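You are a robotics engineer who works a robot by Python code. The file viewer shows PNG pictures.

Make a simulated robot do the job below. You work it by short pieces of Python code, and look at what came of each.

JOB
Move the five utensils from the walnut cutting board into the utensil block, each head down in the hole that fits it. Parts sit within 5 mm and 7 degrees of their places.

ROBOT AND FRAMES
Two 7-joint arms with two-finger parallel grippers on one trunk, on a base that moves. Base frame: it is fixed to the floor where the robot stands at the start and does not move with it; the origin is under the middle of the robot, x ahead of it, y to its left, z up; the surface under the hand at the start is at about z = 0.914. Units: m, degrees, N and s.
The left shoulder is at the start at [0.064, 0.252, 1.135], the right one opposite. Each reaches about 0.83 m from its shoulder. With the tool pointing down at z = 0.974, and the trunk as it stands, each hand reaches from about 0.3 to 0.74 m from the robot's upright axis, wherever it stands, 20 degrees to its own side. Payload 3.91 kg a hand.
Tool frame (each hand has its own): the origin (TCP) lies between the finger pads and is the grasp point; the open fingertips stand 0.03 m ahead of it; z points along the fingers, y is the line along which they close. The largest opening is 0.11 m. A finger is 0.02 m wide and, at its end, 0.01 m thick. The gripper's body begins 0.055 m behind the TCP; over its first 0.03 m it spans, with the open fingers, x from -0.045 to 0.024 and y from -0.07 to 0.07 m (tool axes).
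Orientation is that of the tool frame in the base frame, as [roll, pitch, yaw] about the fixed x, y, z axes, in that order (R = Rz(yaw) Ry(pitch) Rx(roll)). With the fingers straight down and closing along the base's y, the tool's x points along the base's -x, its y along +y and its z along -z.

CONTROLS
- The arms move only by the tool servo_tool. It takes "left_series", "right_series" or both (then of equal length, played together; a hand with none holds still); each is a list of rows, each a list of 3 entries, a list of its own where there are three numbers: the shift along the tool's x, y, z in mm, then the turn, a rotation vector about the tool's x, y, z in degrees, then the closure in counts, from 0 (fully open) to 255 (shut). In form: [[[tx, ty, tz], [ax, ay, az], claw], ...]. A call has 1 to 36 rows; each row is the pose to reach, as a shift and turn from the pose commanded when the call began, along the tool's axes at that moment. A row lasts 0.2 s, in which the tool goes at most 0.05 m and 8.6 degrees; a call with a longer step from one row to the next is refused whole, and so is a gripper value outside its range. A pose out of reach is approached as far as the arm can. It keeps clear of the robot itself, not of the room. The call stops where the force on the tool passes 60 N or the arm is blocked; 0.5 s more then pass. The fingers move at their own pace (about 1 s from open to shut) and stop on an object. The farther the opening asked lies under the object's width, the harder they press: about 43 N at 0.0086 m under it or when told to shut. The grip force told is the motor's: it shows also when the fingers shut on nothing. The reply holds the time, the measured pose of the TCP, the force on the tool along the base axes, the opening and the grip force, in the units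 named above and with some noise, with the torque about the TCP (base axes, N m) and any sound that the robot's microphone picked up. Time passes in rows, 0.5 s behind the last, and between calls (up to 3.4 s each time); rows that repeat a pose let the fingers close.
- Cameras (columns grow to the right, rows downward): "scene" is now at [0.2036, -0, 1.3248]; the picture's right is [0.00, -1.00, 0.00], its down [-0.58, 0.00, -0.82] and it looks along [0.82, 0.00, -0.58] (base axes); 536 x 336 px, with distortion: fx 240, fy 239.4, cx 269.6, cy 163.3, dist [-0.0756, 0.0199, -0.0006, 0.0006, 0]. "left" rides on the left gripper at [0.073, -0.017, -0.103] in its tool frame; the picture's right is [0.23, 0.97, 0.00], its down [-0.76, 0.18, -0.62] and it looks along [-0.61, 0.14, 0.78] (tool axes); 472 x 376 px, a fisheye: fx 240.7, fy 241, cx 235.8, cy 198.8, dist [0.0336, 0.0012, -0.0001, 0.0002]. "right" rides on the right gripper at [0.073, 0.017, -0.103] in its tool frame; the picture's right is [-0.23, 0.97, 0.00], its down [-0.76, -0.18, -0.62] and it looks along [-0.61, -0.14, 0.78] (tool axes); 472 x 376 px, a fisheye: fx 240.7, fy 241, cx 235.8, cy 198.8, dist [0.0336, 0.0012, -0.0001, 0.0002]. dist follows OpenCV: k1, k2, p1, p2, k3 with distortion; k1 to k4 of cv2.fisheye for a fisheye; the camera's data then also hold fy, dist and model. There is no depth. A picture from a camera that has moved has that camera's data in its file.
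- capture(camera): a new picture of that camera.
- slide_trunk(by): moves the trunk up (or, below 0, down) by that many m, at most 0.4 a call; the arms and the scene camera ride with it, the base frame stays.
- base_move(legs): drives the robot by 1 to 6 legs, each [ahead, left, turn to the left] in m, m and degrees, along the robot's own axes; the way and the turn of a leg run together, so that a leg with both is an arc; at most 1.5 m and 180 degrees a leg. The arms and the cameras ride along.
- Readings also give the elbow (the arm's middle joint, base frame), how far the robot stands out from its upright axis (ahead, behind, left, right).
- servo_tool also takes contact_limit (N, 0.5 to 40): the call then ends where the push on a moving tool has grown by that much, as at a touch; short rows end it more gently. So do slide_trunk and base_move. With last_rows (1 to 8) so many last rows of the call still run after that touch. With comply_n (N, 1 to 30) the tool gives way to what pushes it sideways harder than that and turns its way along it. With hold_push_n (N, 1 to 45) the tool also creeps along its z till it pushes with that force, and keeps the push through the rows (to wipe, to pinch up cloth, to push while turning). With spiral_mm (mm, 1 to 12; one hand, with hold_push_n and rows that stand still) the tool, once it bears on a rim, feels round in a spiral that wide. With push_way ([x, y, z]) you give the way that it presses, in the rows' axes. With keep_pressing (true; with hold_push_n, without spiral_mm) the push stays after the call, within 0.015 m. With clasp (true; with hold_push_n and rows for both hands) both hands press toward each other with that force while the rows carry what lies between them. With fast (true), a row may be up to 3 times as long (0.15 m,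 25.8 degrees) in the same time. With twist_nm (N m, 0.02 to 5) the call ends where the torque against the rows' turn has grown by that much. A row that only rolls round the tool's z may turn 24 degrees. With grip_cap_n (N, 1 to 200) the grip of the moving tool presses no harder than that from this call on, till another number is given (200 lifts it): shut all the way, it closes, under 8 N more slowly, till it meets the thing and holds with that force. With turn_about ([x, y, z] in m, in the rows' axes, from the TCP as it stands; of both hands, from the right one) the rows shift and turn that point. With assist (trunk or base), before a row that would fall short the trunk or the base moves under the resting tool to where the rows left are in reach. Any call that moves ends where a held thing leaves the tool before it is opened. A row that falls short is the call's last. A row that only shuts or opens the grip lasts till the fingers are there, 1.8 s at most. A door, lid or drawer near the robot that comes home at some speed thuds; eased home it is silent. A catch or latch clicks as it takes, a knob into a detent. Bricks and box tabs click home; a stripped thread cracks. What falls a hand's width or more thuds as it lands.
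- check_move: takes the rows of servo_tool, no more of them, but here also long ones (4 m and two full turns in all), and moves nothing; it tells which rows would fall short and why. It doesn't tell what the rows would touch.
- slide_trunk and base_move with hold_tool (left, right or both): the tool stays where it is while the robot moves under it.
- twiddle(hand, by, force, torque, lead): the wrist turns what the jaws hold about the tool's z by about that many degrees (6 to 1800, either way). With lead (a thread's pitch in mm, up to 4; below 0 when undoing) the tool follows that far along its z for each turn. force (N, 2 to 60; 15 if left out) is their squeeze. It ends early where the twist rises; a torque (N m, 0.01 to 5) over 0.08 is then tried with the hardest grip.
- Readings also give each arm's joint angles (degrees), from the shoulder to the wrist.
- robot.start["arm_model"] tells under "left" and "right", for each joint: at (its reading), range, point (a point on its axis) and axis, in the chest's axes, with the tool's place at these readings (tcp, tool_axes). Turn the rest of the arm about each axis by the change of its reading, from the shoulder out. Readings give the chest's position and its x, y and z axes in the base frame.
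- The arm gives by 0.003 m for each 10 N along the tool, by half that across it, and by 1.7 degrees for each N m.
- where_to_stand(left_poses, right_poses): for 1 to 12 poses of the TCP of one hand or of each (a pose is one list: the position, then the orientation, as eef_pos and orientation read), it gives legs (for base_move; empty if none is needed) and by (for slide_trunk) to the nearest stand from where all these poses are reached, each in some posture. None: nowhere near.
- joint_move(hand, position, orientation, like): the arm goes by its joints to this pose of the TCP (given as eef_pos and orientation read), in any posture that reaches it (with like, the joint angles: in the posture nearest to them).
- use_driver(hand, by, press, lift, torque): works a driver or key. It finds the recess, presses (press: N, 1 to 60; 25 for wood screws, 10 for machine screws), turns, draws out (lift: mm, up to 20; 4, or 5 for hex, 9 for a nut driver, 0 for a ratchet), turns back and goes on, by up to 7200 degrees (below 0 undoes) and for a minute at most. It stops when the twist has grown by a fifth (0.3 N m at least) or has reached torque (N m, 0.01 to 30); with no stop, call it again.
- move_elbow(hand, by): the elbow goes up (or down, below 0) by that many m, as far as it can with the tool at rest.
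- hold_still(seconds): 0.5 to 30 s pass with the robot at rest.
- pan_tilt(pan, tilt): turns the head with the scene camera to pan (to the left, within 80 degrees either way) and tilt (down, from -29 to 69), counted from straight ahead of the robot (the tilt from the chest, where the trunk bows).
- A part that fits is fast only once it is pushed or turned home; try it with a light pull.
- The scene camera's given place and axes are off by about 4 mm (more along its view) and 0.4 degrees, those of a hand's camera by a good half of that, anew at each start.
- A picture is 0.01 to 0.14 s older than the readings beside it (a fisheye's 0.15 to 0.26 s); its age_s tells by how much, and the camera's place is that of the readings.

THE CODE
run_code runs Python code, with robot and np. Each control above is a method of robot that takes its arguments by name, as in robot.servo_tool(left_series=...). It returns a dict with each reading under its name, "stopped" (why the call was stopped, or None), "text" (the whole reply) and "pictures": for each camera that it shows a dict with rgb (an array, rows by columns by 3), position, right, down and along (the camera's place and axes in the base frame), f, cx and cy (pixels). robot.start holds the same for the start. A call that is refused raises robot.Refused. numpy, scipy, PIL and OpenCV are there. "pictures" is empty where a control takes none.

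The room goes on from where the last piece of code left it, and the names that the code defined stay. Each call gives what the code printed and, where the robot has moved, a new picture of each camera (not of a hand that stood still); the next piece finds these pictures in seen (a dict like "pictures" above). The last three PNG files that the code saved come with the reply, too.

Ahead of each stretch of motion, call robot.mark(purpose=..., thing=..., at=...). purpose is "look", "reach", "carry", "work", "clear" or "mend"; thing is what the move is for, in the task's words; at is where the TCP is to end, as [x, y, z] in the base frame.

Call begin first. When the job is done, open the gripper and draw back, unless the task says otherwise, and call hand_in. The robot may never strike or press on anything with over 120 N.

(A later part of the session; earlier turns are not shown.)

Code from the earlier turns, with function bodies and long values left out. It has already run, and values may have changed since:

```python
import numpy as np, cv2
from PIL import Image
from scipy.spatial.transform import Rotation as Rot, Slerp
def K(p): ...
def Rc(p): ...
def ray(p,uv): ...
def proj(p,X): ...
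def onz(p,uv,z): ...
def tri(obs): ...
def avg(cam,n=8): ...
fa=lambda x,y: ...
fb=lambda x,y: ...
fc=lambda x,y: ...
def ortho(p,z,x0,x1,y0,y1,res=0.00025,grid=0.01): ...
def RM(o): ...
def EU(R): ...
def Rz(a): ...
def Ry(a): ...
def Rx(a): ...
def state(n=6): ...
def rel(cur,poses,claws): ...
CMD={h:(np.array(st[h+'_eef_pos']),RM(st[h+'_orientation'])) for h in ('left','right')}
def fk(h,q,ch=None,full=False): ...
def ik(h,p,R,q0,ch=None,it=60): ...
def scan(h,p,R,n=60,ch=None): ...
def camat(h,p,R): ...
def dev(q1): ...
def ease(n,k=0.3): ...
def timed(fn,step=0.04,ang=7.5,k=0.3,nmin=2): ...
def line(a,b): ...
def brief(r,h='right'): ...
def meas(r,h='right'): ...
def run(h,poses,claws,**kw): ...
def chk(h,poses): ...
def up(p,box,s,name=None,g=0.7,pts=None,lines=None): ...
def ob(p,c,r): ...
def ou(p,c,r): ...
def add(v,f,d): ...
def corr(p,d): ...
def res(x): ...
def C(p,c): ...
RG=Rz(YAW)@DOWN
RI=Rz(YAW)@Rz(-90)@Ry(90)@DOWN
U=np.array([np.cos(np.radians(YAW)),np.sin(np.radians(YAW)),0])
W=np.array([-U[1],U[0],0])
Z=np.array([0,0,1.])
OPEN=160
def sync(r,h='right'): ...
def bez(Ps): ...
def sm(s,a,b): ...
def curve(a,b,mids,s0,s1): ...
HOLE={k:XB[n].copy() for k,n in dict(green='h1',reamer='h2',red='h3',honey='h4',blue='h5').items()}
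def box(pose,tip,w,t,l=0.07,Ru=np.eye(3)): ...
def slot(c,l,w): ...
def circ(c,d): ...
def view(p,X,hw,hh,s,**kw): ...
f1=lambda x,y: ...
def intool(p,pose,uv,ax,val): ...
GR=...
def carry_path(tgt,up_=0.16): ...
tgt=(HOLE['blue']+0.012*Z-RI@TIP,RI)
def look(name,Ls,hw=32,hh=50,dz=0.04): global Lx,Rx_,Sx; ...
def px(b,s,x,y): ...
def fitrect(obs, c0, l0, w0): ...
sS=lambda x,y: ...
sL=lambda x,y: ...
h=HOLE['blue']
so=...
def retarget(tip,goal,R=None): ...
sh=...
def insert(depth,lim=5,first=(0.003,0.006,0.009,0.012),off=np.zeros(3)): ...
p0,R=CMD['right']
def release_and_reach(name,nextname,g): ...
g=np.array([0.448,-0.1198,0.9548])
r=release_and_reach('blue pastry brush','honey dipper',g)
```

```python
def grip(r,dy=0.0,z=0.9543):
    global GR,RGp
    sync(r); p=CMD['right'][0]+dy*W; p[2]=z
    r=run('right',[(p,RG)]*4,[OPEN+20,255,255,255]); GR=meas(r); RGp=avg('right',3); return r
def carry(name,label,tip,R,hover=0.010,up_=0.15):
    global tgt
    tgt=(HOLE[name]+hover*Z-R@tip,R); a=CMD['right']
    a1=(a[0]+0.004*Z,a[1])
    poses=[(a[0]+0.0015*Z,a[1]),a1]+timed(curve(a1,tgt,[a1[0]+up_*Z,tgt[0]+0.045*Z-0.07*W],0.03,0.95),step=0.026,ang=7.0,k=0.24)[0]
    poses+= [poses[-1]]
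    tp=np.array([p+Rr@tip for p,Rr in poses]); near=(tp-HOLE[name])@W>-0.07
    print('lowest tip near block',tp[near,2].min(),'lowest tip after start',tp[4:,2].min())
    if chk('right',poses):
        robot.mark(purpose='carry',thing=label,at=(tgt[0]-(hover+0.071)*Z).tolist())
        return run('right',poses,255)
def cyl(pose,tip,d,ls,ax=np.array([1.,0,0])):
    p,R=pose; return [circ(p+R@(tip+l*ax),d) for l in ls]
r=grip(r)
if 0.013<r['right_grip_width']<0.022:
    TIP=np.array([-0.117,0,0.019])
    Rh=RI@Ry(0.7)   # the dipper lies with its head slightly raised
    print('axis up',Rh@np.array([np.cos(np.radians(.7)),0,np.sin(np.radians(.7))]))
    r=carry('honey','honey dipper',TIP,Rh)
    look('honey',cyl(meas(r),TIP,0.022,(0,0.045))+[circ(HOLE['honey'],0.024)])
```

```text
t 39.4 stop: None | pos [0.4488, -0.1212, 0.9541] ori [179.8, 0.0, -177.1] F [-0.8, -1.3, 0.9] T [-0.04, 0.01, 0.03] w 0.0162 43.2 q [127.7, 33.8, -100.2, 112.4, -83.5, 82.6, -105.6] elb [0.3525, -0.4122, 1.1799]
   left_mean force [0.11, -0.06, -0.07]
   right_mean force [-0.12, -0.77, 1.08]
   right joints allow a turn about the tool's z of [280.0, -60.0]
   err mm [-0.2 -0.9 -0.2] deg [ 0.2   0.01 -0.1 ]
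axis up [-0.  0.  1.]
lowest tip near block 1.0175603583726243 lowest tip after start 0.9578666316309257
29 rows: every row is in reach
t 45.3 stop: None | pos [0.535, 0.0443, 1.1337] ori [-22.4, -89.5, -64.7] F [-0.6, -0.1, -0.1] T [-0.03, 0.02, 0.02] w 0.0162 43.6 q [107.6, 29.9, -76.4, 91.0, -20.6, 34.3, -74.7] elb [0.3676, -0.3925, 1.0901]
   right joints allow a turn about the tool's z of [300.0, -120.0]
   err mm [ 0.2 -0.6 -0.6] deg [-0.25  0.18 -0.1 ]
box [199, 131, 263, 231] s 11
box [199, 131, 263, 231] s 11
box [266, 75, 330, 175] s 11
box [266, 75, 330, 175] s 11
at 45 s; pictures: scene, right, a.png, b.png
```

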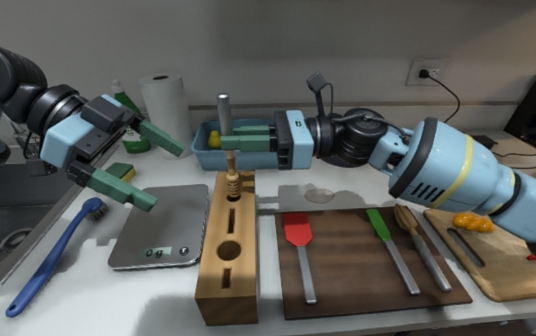

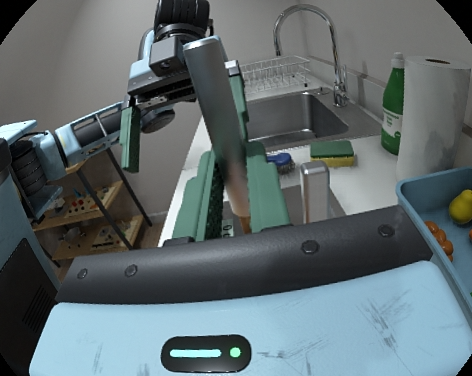

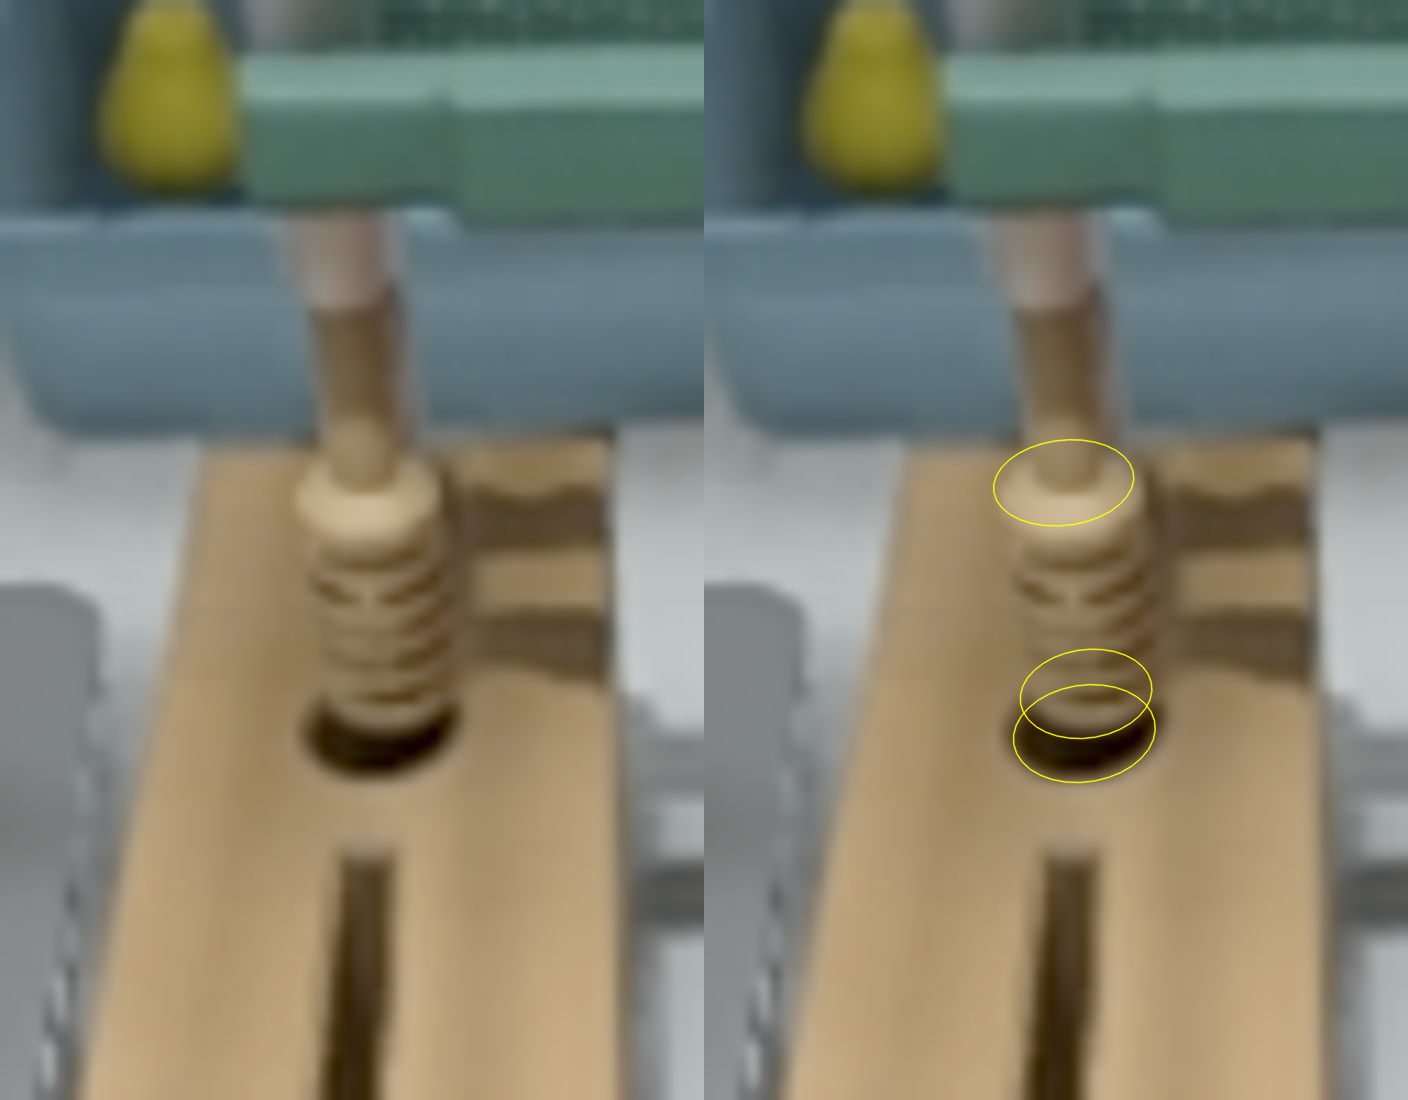

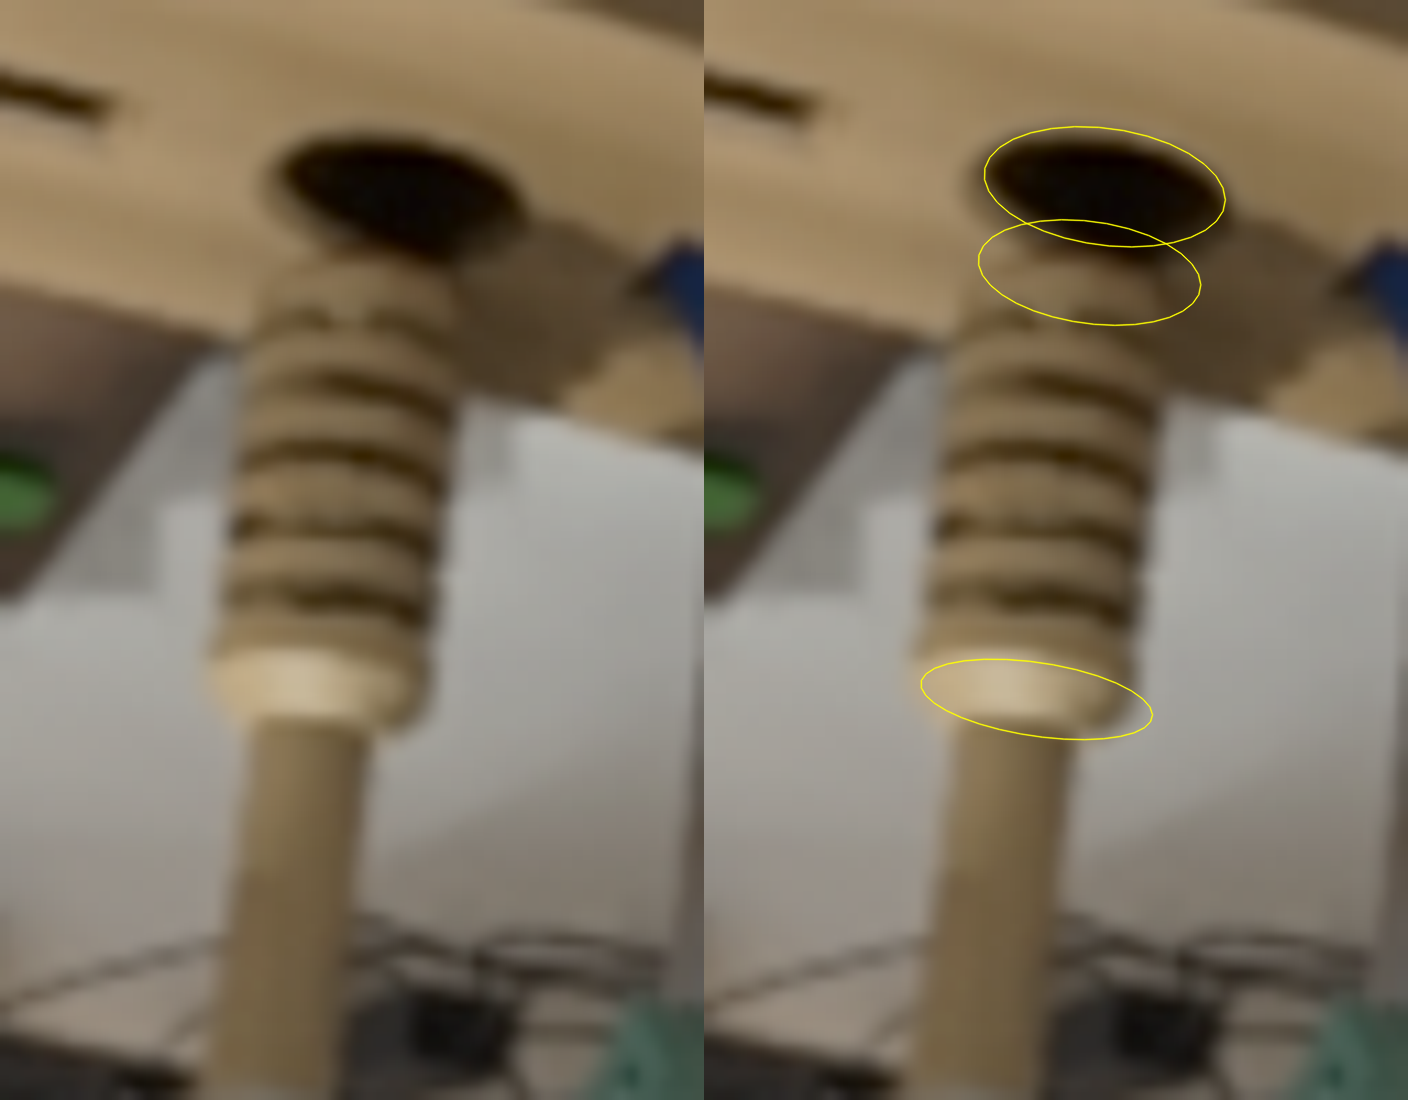

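```python
def plane(p,uvs):
    d=ray(p,uvs); n=np.linalg.svd(d)[2][-1]; return n,n@p['position']
def axis_at(pl,z):
    return np.linalg.solve(np.array([pl[0][0],pl[1][0],Z]),np.array([pl[0][1],pl[1][1],z]))
bs,bl=(199,131),(266,75)
a=view(Sx,HOLE['honey']+0.10*Z,25,62,9); b=view(Lx,HOLE['honey']+0.085*Z,40,92,6)
Image.fromarray(np.hstack([a[:1104],b])).save('a.png')
pl=[plane(Lx,[sL(*q) for q in ((354,350),(337,520),(320,680),(291,900),(270,1070))]),plane(Sx,[sS(*q) for q in ((387,680),(368,495),(361,450),(348,320))]+[np.array([223.3,96])])]
hc,e=tri([(Lx,sL(398,189)),(Sx,sS(382,731))]); print(hc,e,HOLE['honey'])
for z in (1.02,1.06,1.13,1.2): print(z,(axis_at(pl,z)-hc)*1000)
```

```text
box [203, 90, 253, 214] s 9
box [252, 75, 332, 259] s 6
[0.5338 0.065  1.0076] [[0.1, 0.1], [-0.0, 0.1]] [0.5338 0.0653 1.0076]
1.02 [-1.9104 -2.3988 12.3913]
1.06 [-1.167  -2.3299 52.3913]
1.13 [  0.1341  -2.2094 122.3913]
1.2 [  1.4352  -2.0889 192.3913]
at 45 s; pictures: a.png
```

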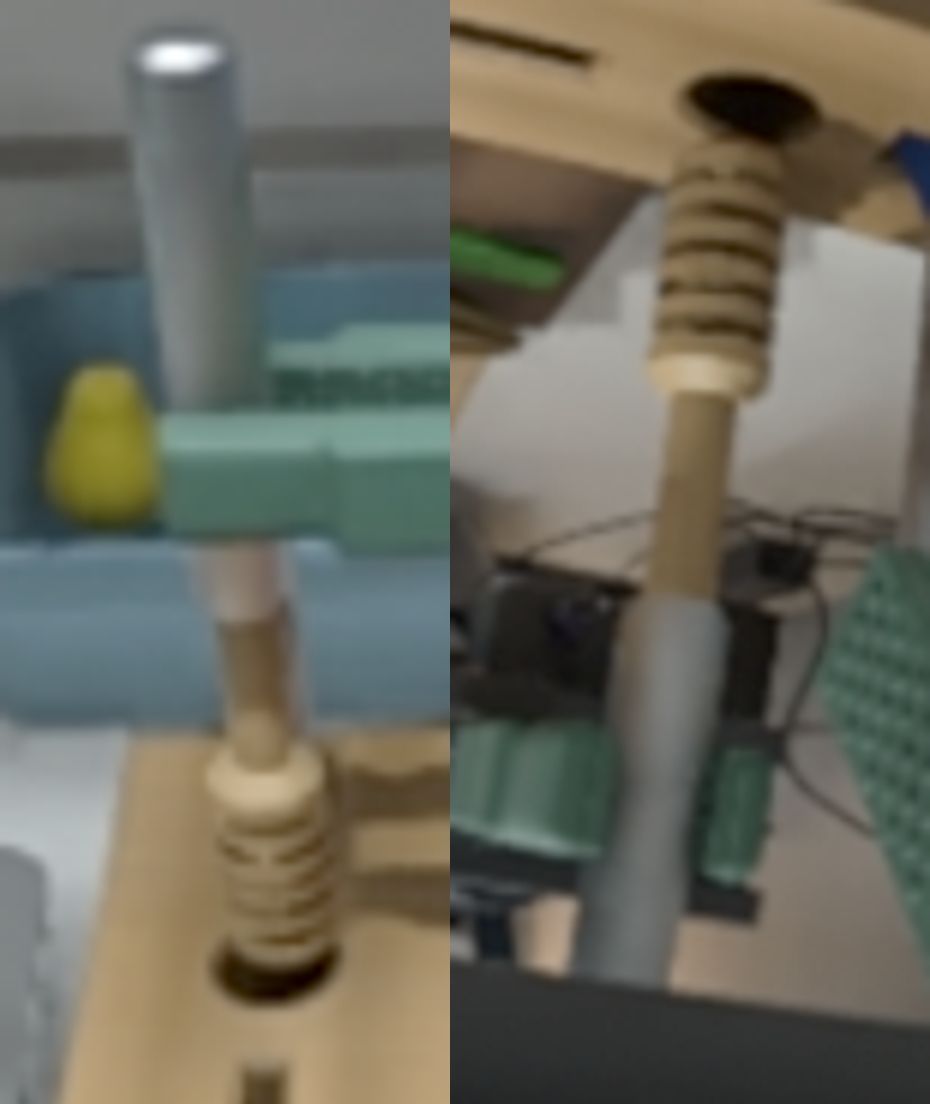

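```python
def insert2(tip,upv,hole,dyaw=0,lim=5,deep=0.080):
    p0,R0_=CMD['right']; upv=upv/np.linalg.norm(upv)
    R=Rz(dyaw)@Rot.from_rotvec(np.cross(upv,Z)).as_matrix()@R0_
    a=retarget(tip,hole+0.006*Z,R); f=line((p0,R0_),a)
    ds=[0.003,0.006,0.009,0.012]+list(np.arange(0.016,0.072,0.005))+list(np.arange(0.074,deep+0.0061,0.003))
    poses=[f(0.5),a]+[(a[0]-d*Z,R) for d in ds]
    if not chk('right',poses): return
    r=run('right',poses,255,contact_limit=lim)
    if r['stopped']: CMD['right']=(np.r_[a[0][:2],r['right_eef_pos'][2]],R)
    print('depth',a[0][2]-0.006-r['right_eef_pos'][2]); return r
tip=axis_at(pl,1.0185); upv=axis_at(pl,1.15)-tip
r=insert2(tip,upv,hc)
look('honey',[circ(HOLE['honey'],0.024)])
```

```text
23 rows: every row is in reach
t 50.4 stop: stopped in row 23 (right hand): the force on the tool changed by as much as was asked; the commanded pose now lies on the row's line, as far along as the tool got | pos [0.5349, 0.0472, 1.052] ori [30.8, -88.8, -117.8] F [-0.1, 0.2, -0.3] T [0.06, 0.03, -0.01] w 0.0162 42.8 q [96.4, 28.4, -74.2, 88.7, -23.3, 36.1, -83.7] elb [0.3529, -0.3866, 1.031]
   right joints allow a turn about the tool's z of [310.0, -110.0]
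   stopped in row 23 (right hand) the force on the tool changed by as much as was asked; the commanded pose now lies on the row's line, as far along as the tool got
   err mm [0.3 0.1 8.6] deg [ 0.26  0.47 -0.  ]
depth 0.0714333064853363
box [199, 131, 263, 231] s 11
box [199, 131, 263, 231] s 11
box [266, 75, 330, 175] s 11
box [266, 75, 330, 175] s 11
at 50 s; pictures: scene, right, a.png, b.png
```

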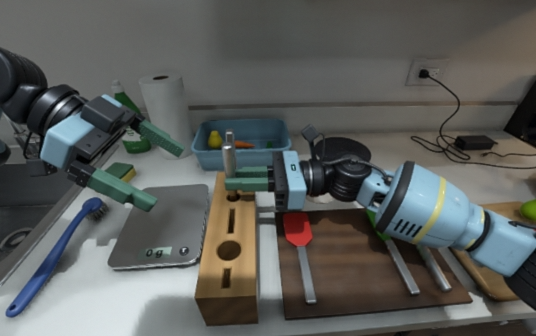

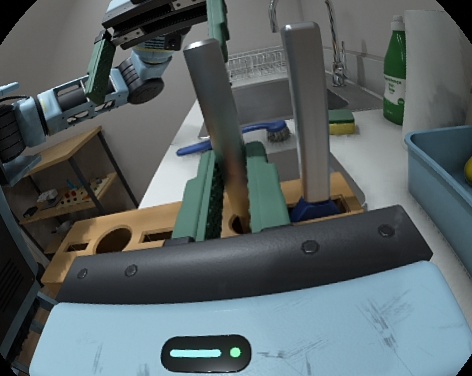

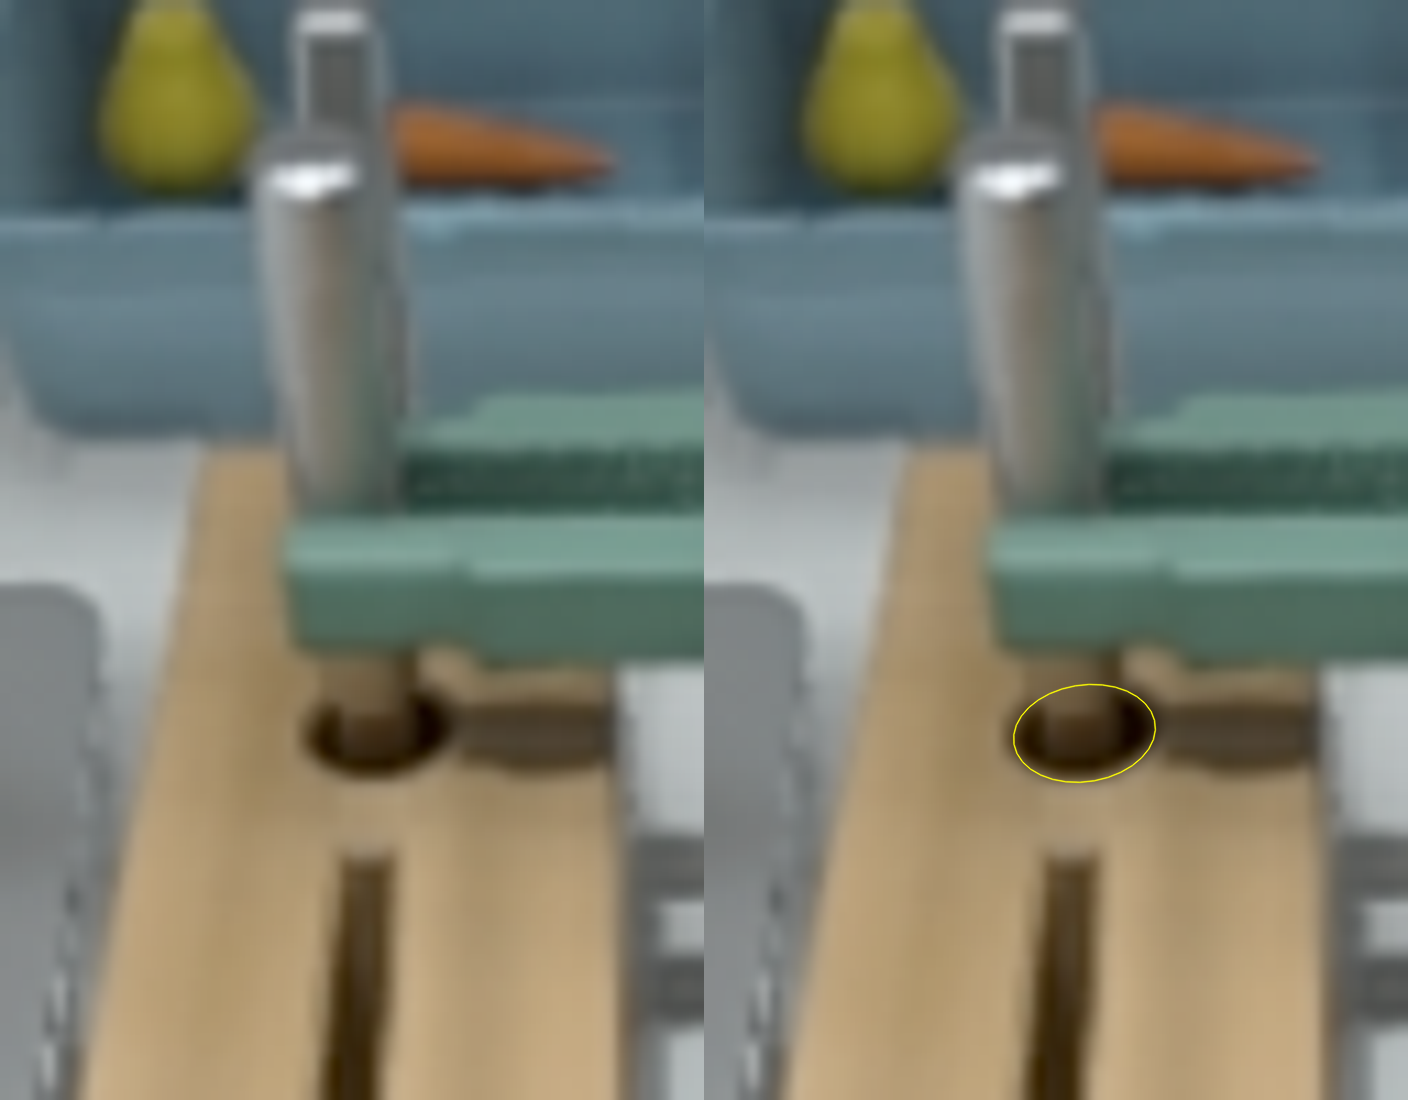

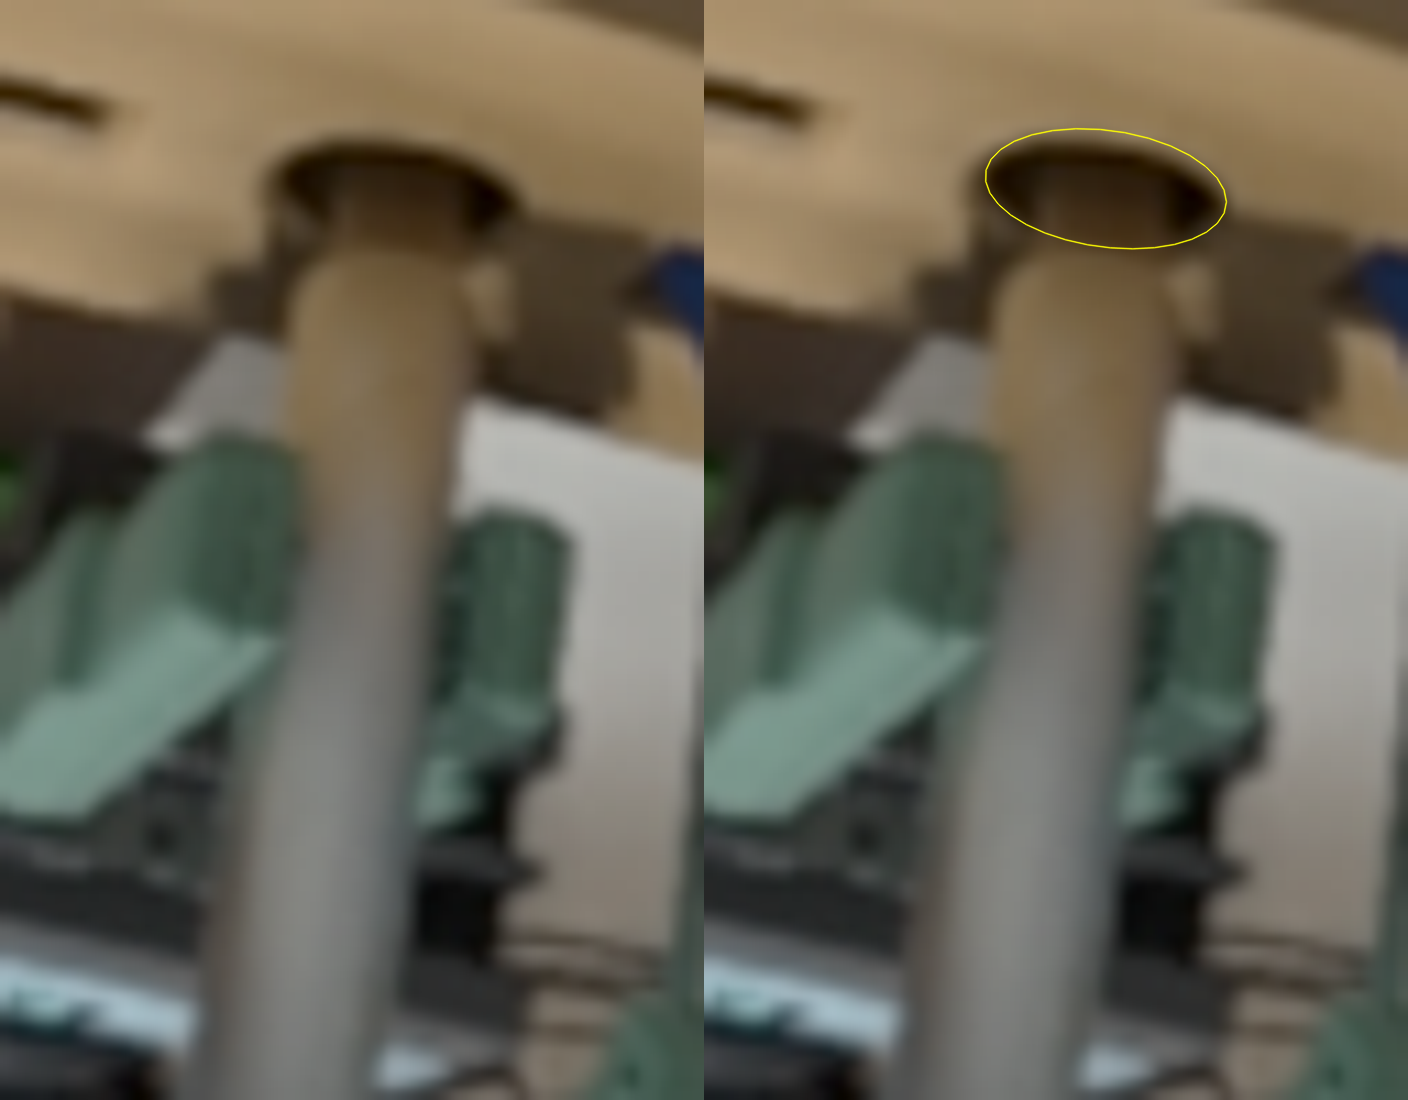

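```python
def release_and_reach(name,nextname,g,rel_open=180,Rg=None):
    p1,R=CMD['right']; Rg=RG if Rg is None else Rg
    end=(g+0.003*Z,Rg)
    poses,sv=timed(curve((p1,R),end,[p1-0.13*W+0.01*Z,g+0.17*Z-0.02*W,g+0.10*Z],0.08,0.82),step=0.035,ang=8.0,k=0.22)
    poses.append(poses[-1])
    if not chk('right',poses): return
    pts=np.array([[x,y,z] for x,y,z in [(sx*.01,sy*.032,.03) for sx in(1,-1) for sy in(1,-1)]+[(x,sy*.06,-.055) for x in(-.045,.024) for sy in(1,-1)]])
    mc=1
    for p,Rr in poses:
        Q=p+pts@Rr.T-HOLE['red']; d=np.c_[abs(Q@U-0.003)-0.132,abs(Q@W)-0.039,Q[:,2]-0.002]
        mc=min(mc,np.linalg.norm(np.maximum(d,0),axis=1).min())
    print('least clearance to block',mc)
    if mc<0.008: return
    robot.mark(purpose='clear',thing=name,at=(p1-0.04*W).tolist())
    r=run('right',[(p1,R)],rel_open)
    if r['right_grip_width']<0.025: r=run('right',[(p1,R)],rel_open)
    robot.mark(purpose='reach',thing=nextname,at=g.tolist())
    return run('right',poses,[rel_open if (p1-p)@W<0.03 else OPEN for p,_ in poses])
CMD['right']=(CMD['right'][0],line(CMD['right'],meas(r))(0.5)[1])
g=np.array([0.446,-0.060,0.9548])
r=release_and_reach('honey dipper','red spatula',g)
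```

```text
25 rows: every row is in reach
least clearance to block 0.021579077136755536
t 50.9 stop: None | pos [0.5351, 0.0471, 1.052] ori [47.4, -88.6, -134.5] F [-0.1, -0.2, 0.0] T [0.04, -0.02, -0.02] w 0.0322 0.1 q [96.4, 28.4, -74.2, 88.7, -23.5, 36.1, -84.0] elb [0.3529, -0.3866, 1.031]
   left_mean force [-0.12, 0.06, -0.07]
   right_mean force [-0.19, -0.19, 0.35]
   right joints allow a turn about the tool's z of [310.0, -110.0]
   err mm [ 0.5 -0.   0. ] deg [ 0.07 -0.19 -0.1 ]
t 56.2 stop: None | pos [0.4463, -0.0612, 0.9582] ori [-179.9, 0.2, -177.0] F [-1.5, -0.3, -0.4] T [0.03, -0.01, 0.0] w 0.041 0.0 q [126.9, 23.9, -98.0, 107.6, -83.1, 83.6, -100.2] elb [0.3783, -0.3605, 1.1783]
   right joints allow a turn about the tool's z of [300.0, -70.0]
   err mm [ 0.3 -1.2  0.4] deg [-0.09 -0.2  -0.  ]
at 56 s; pictures: scene, right
```

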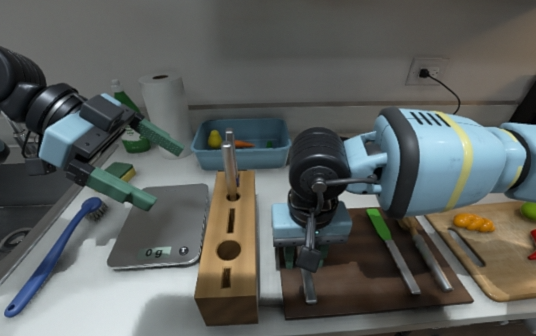

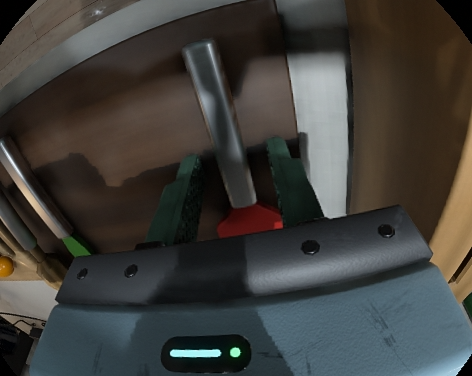

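```python
r=grip(r,dy=-0.001)
if 0.013<r['right_grip_width']<0.022:
    TIP=np.array([-0.116,0,0.022])
    r=carry('red','red spatula',TIP,RI,up_=0.19)
    look('red',box(meas(r),TIP,0.052,0.007,l=0.0645)+[slot(HOLE['red'],0.055,0.010)])
    Image.fromarray(view(Lx,HOLE['red']+0.04*Z,50,56,11)).save('b.png')
```

```text
t 57.4 stop: None | pos [0.4461, -0.0619, 0.9546] ori [-180.0, -0.1, -176.9] F [-0.1, 0.1, 1.7] T [0.0, 0.08, 0.02] w 0.017 43.3 q [126.4, 24.0, -98.1, 107.5, -83.2, 83.4, -100.5] elb [0.3796, -0.3589, 1.1762]
   left_mean force [-0.32, 0.1, 0.29]
   right_mean force [0.21, 0.22, 1.8]
   right joints allow a turn about the tool's z of [300.0, -70.0]
   err mm [-0.3  0.3  0.3] deg [-0.01  0.1   0.1 ]
lowest tip near block 1.0177326097139257 lowest tip after start 0.9539412895535166
30 rows: every row is in reach
t 63.5 stop: None | pos [0.4804, 0.0409, 1.1317] ori [141.3, -89.7, 131.7] F [-0.5, 0.1, -0.5] T [-0.02, 0.02, -0.01] w 0.017 43.4 q [105.5, 34.7, -74.9, 104.8, -28.7, 27.0, -66.4] elb [0.3505, -0.4175, 1.0813]
   right joints allow a turn about the tool's z of [310.0, -130.0]
   err mm [ 0.9  0.7 -2. ] deg [-0.22 -0.2  -0.  ]
box [197, 153, 261, 253] s 11
box [197, 153, 261, 253] s 11
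box [214, 63, 278, 163] s 11
box [214, 63, 278, 163] s 11
box [196, 57, 296, 169] s 11
at 64 s; pictures: scene, right, a.png, b.png
```

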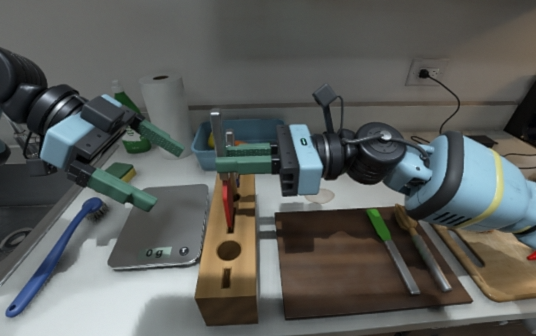

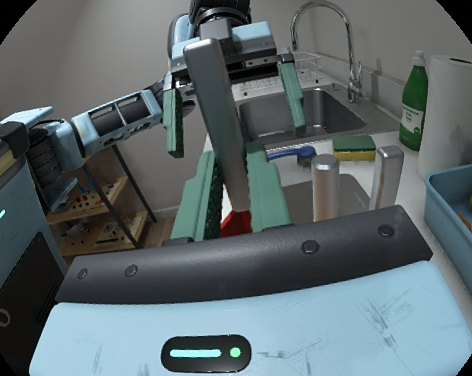

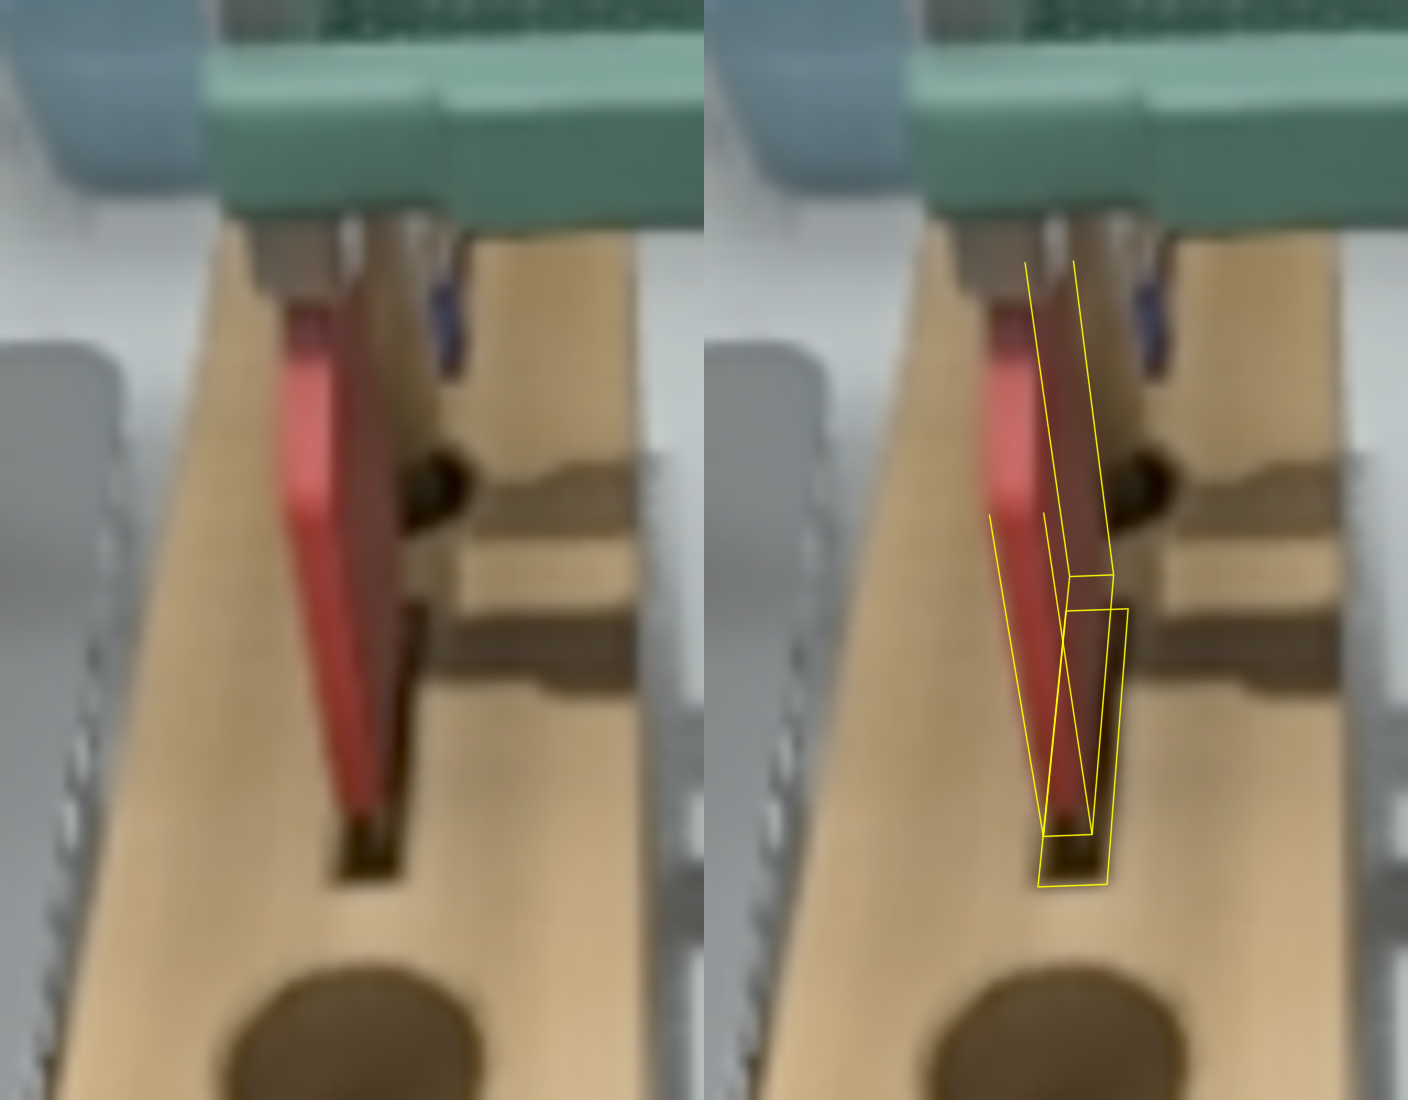

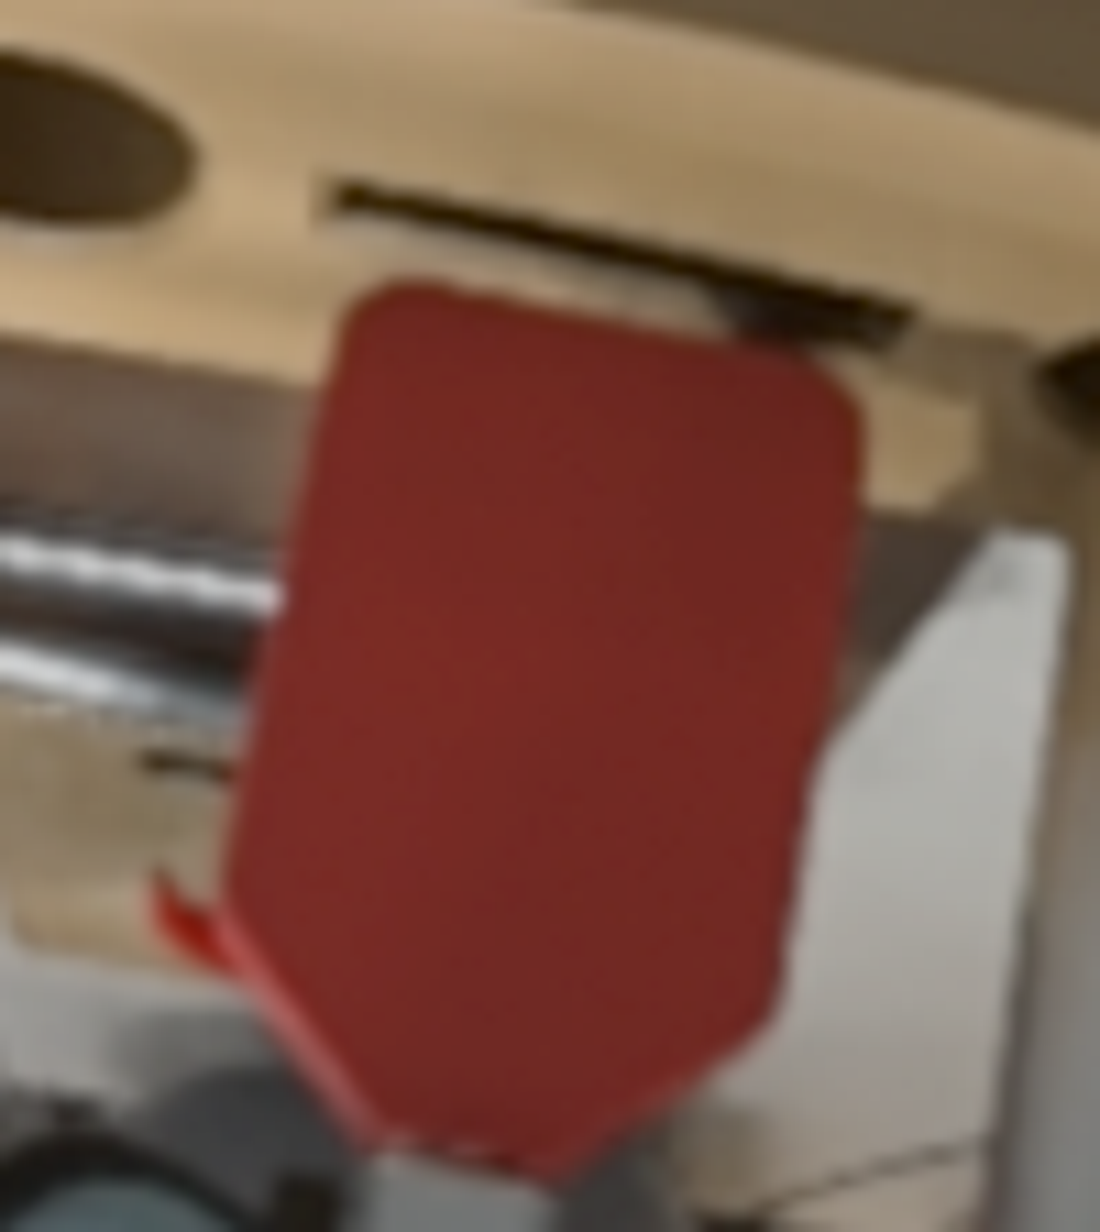

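```python
bs,bl=(197,153),(196,57); h=HOLE['red']
tip=fitrect([(Lx,(-1,1),sL(350,268)),(Lx,(1,1),sL(874,368)),(Sx,(-1,1),sS(341,828)),(Sx,(-1,-1),sS(383,826))],h,0.051,0.006)
sh=fitrect([(Lx,(1,1),sL(783,1003)),(Lx,(-1,1),sL(222,892)),(Sx,(-1,1),sS(283,505)),(Sx,(-1,-1),sS(331,503))],h,0.051,0.006)
so=fitrect([(Lx,(-1,1),sL(338,173)),(Lx,(1,1),sL(922,305)),(Lx,(-1,-1),sL(325,222)),(Lx,(1,-1),sL(888,352)),(Sx,(-1,1),sS(336,884)),(Sx,(-1,-1),sS(402,882)),(Sx,(1,-1),sS(426,607))],h,0.055,0.009)
print('tip-slot',(tip-so)*1000,(sh-so)*1000,'axis',np.degrees((sh-tip)/np.linalg.norm(sh-tip)))
Ls=[slot(tip,.051,.006),slot(sh,.051,.006),slot(so,.055,.009)]
Image.fromarray(view(Sx,h+0.02*Z,20,36,16,lines=Ls)).save('a.png')
```

```text
[0.4788 0.0625 1.0166 0.0499 0.0062] rms 0.29945434095713536
[0.4793 0.0634 1.0803 0.0501 0.0063] rms 0.16272975381739302
[0.4786 0.062  1.0083 0.0564 0.01  ] rms 0.28018676502661555
tip-slot [0.1547 0.5568 8.3848] [ 0.7028  1.4443 72.0514] axis [ 0.4931  0.7986 57.2881]
box [210, 176, 250, 248] s 16
at 64 s; pictures: a.png
```

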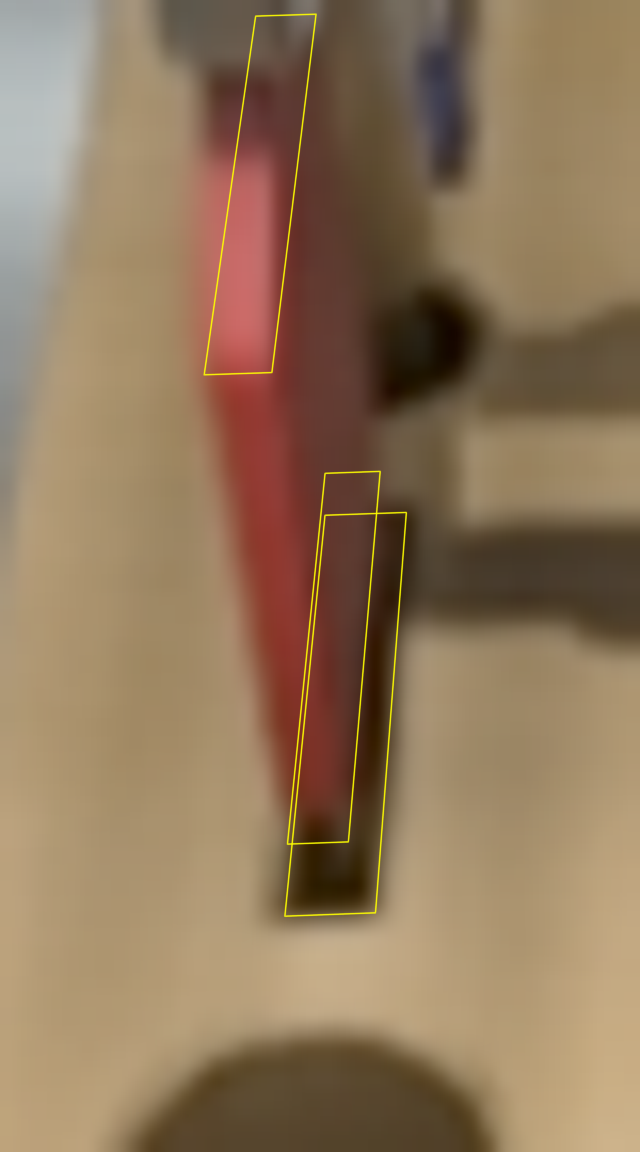

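```python
CMD['right']=line(CMD['right'],meas(r))(0.5)
upv=(sh-tip)/np.linalg.norm(sh-tip); upv=0.6*upv+0.4*Z
r=insert2(tip,upv,so,deep=0.083)
look('red',[slot(so,.055,.009)])
```

```text
24 rows: every row is in reach
t 68.6 stop: stopped in row 23 (right hand): the force on the tool changed by as much as was asked; the commanded pose now lies on the row's line, as far along as the tool got | pos [0.4789, 0.039, 1.0505] ori [15.4, -89.6, -102.1] F [0.7, -1.4, 0.0] T [0.02, 0.02, 0.02] w 0.017 42.9 q [92.9, 34.1, -72.7, 103.2, -31.2, 29.0, -75.8] elb [0.3341, -0.4155, 1.0189]
   right joints allow a turn about the tool's z of [320.0, -120.0]
   stopped in row 23 (right hand) the force on the tool changed by as much as was asked; the commanded pose now lies on the row's line, as far along as the tool got
   err mm [-0.3 -0.   9.4] deg [0.02 0.31 0.3 ]
depth 0.0736481211936979
box [197, 153, 261, 253] s 11
box [197, 153, 261, 253] s 11
box [214, 63, 278, 163] s 11
box [214, 63, 278, 163] s 11
at 69 s; pictures: scene, right, a.png, b.png
```

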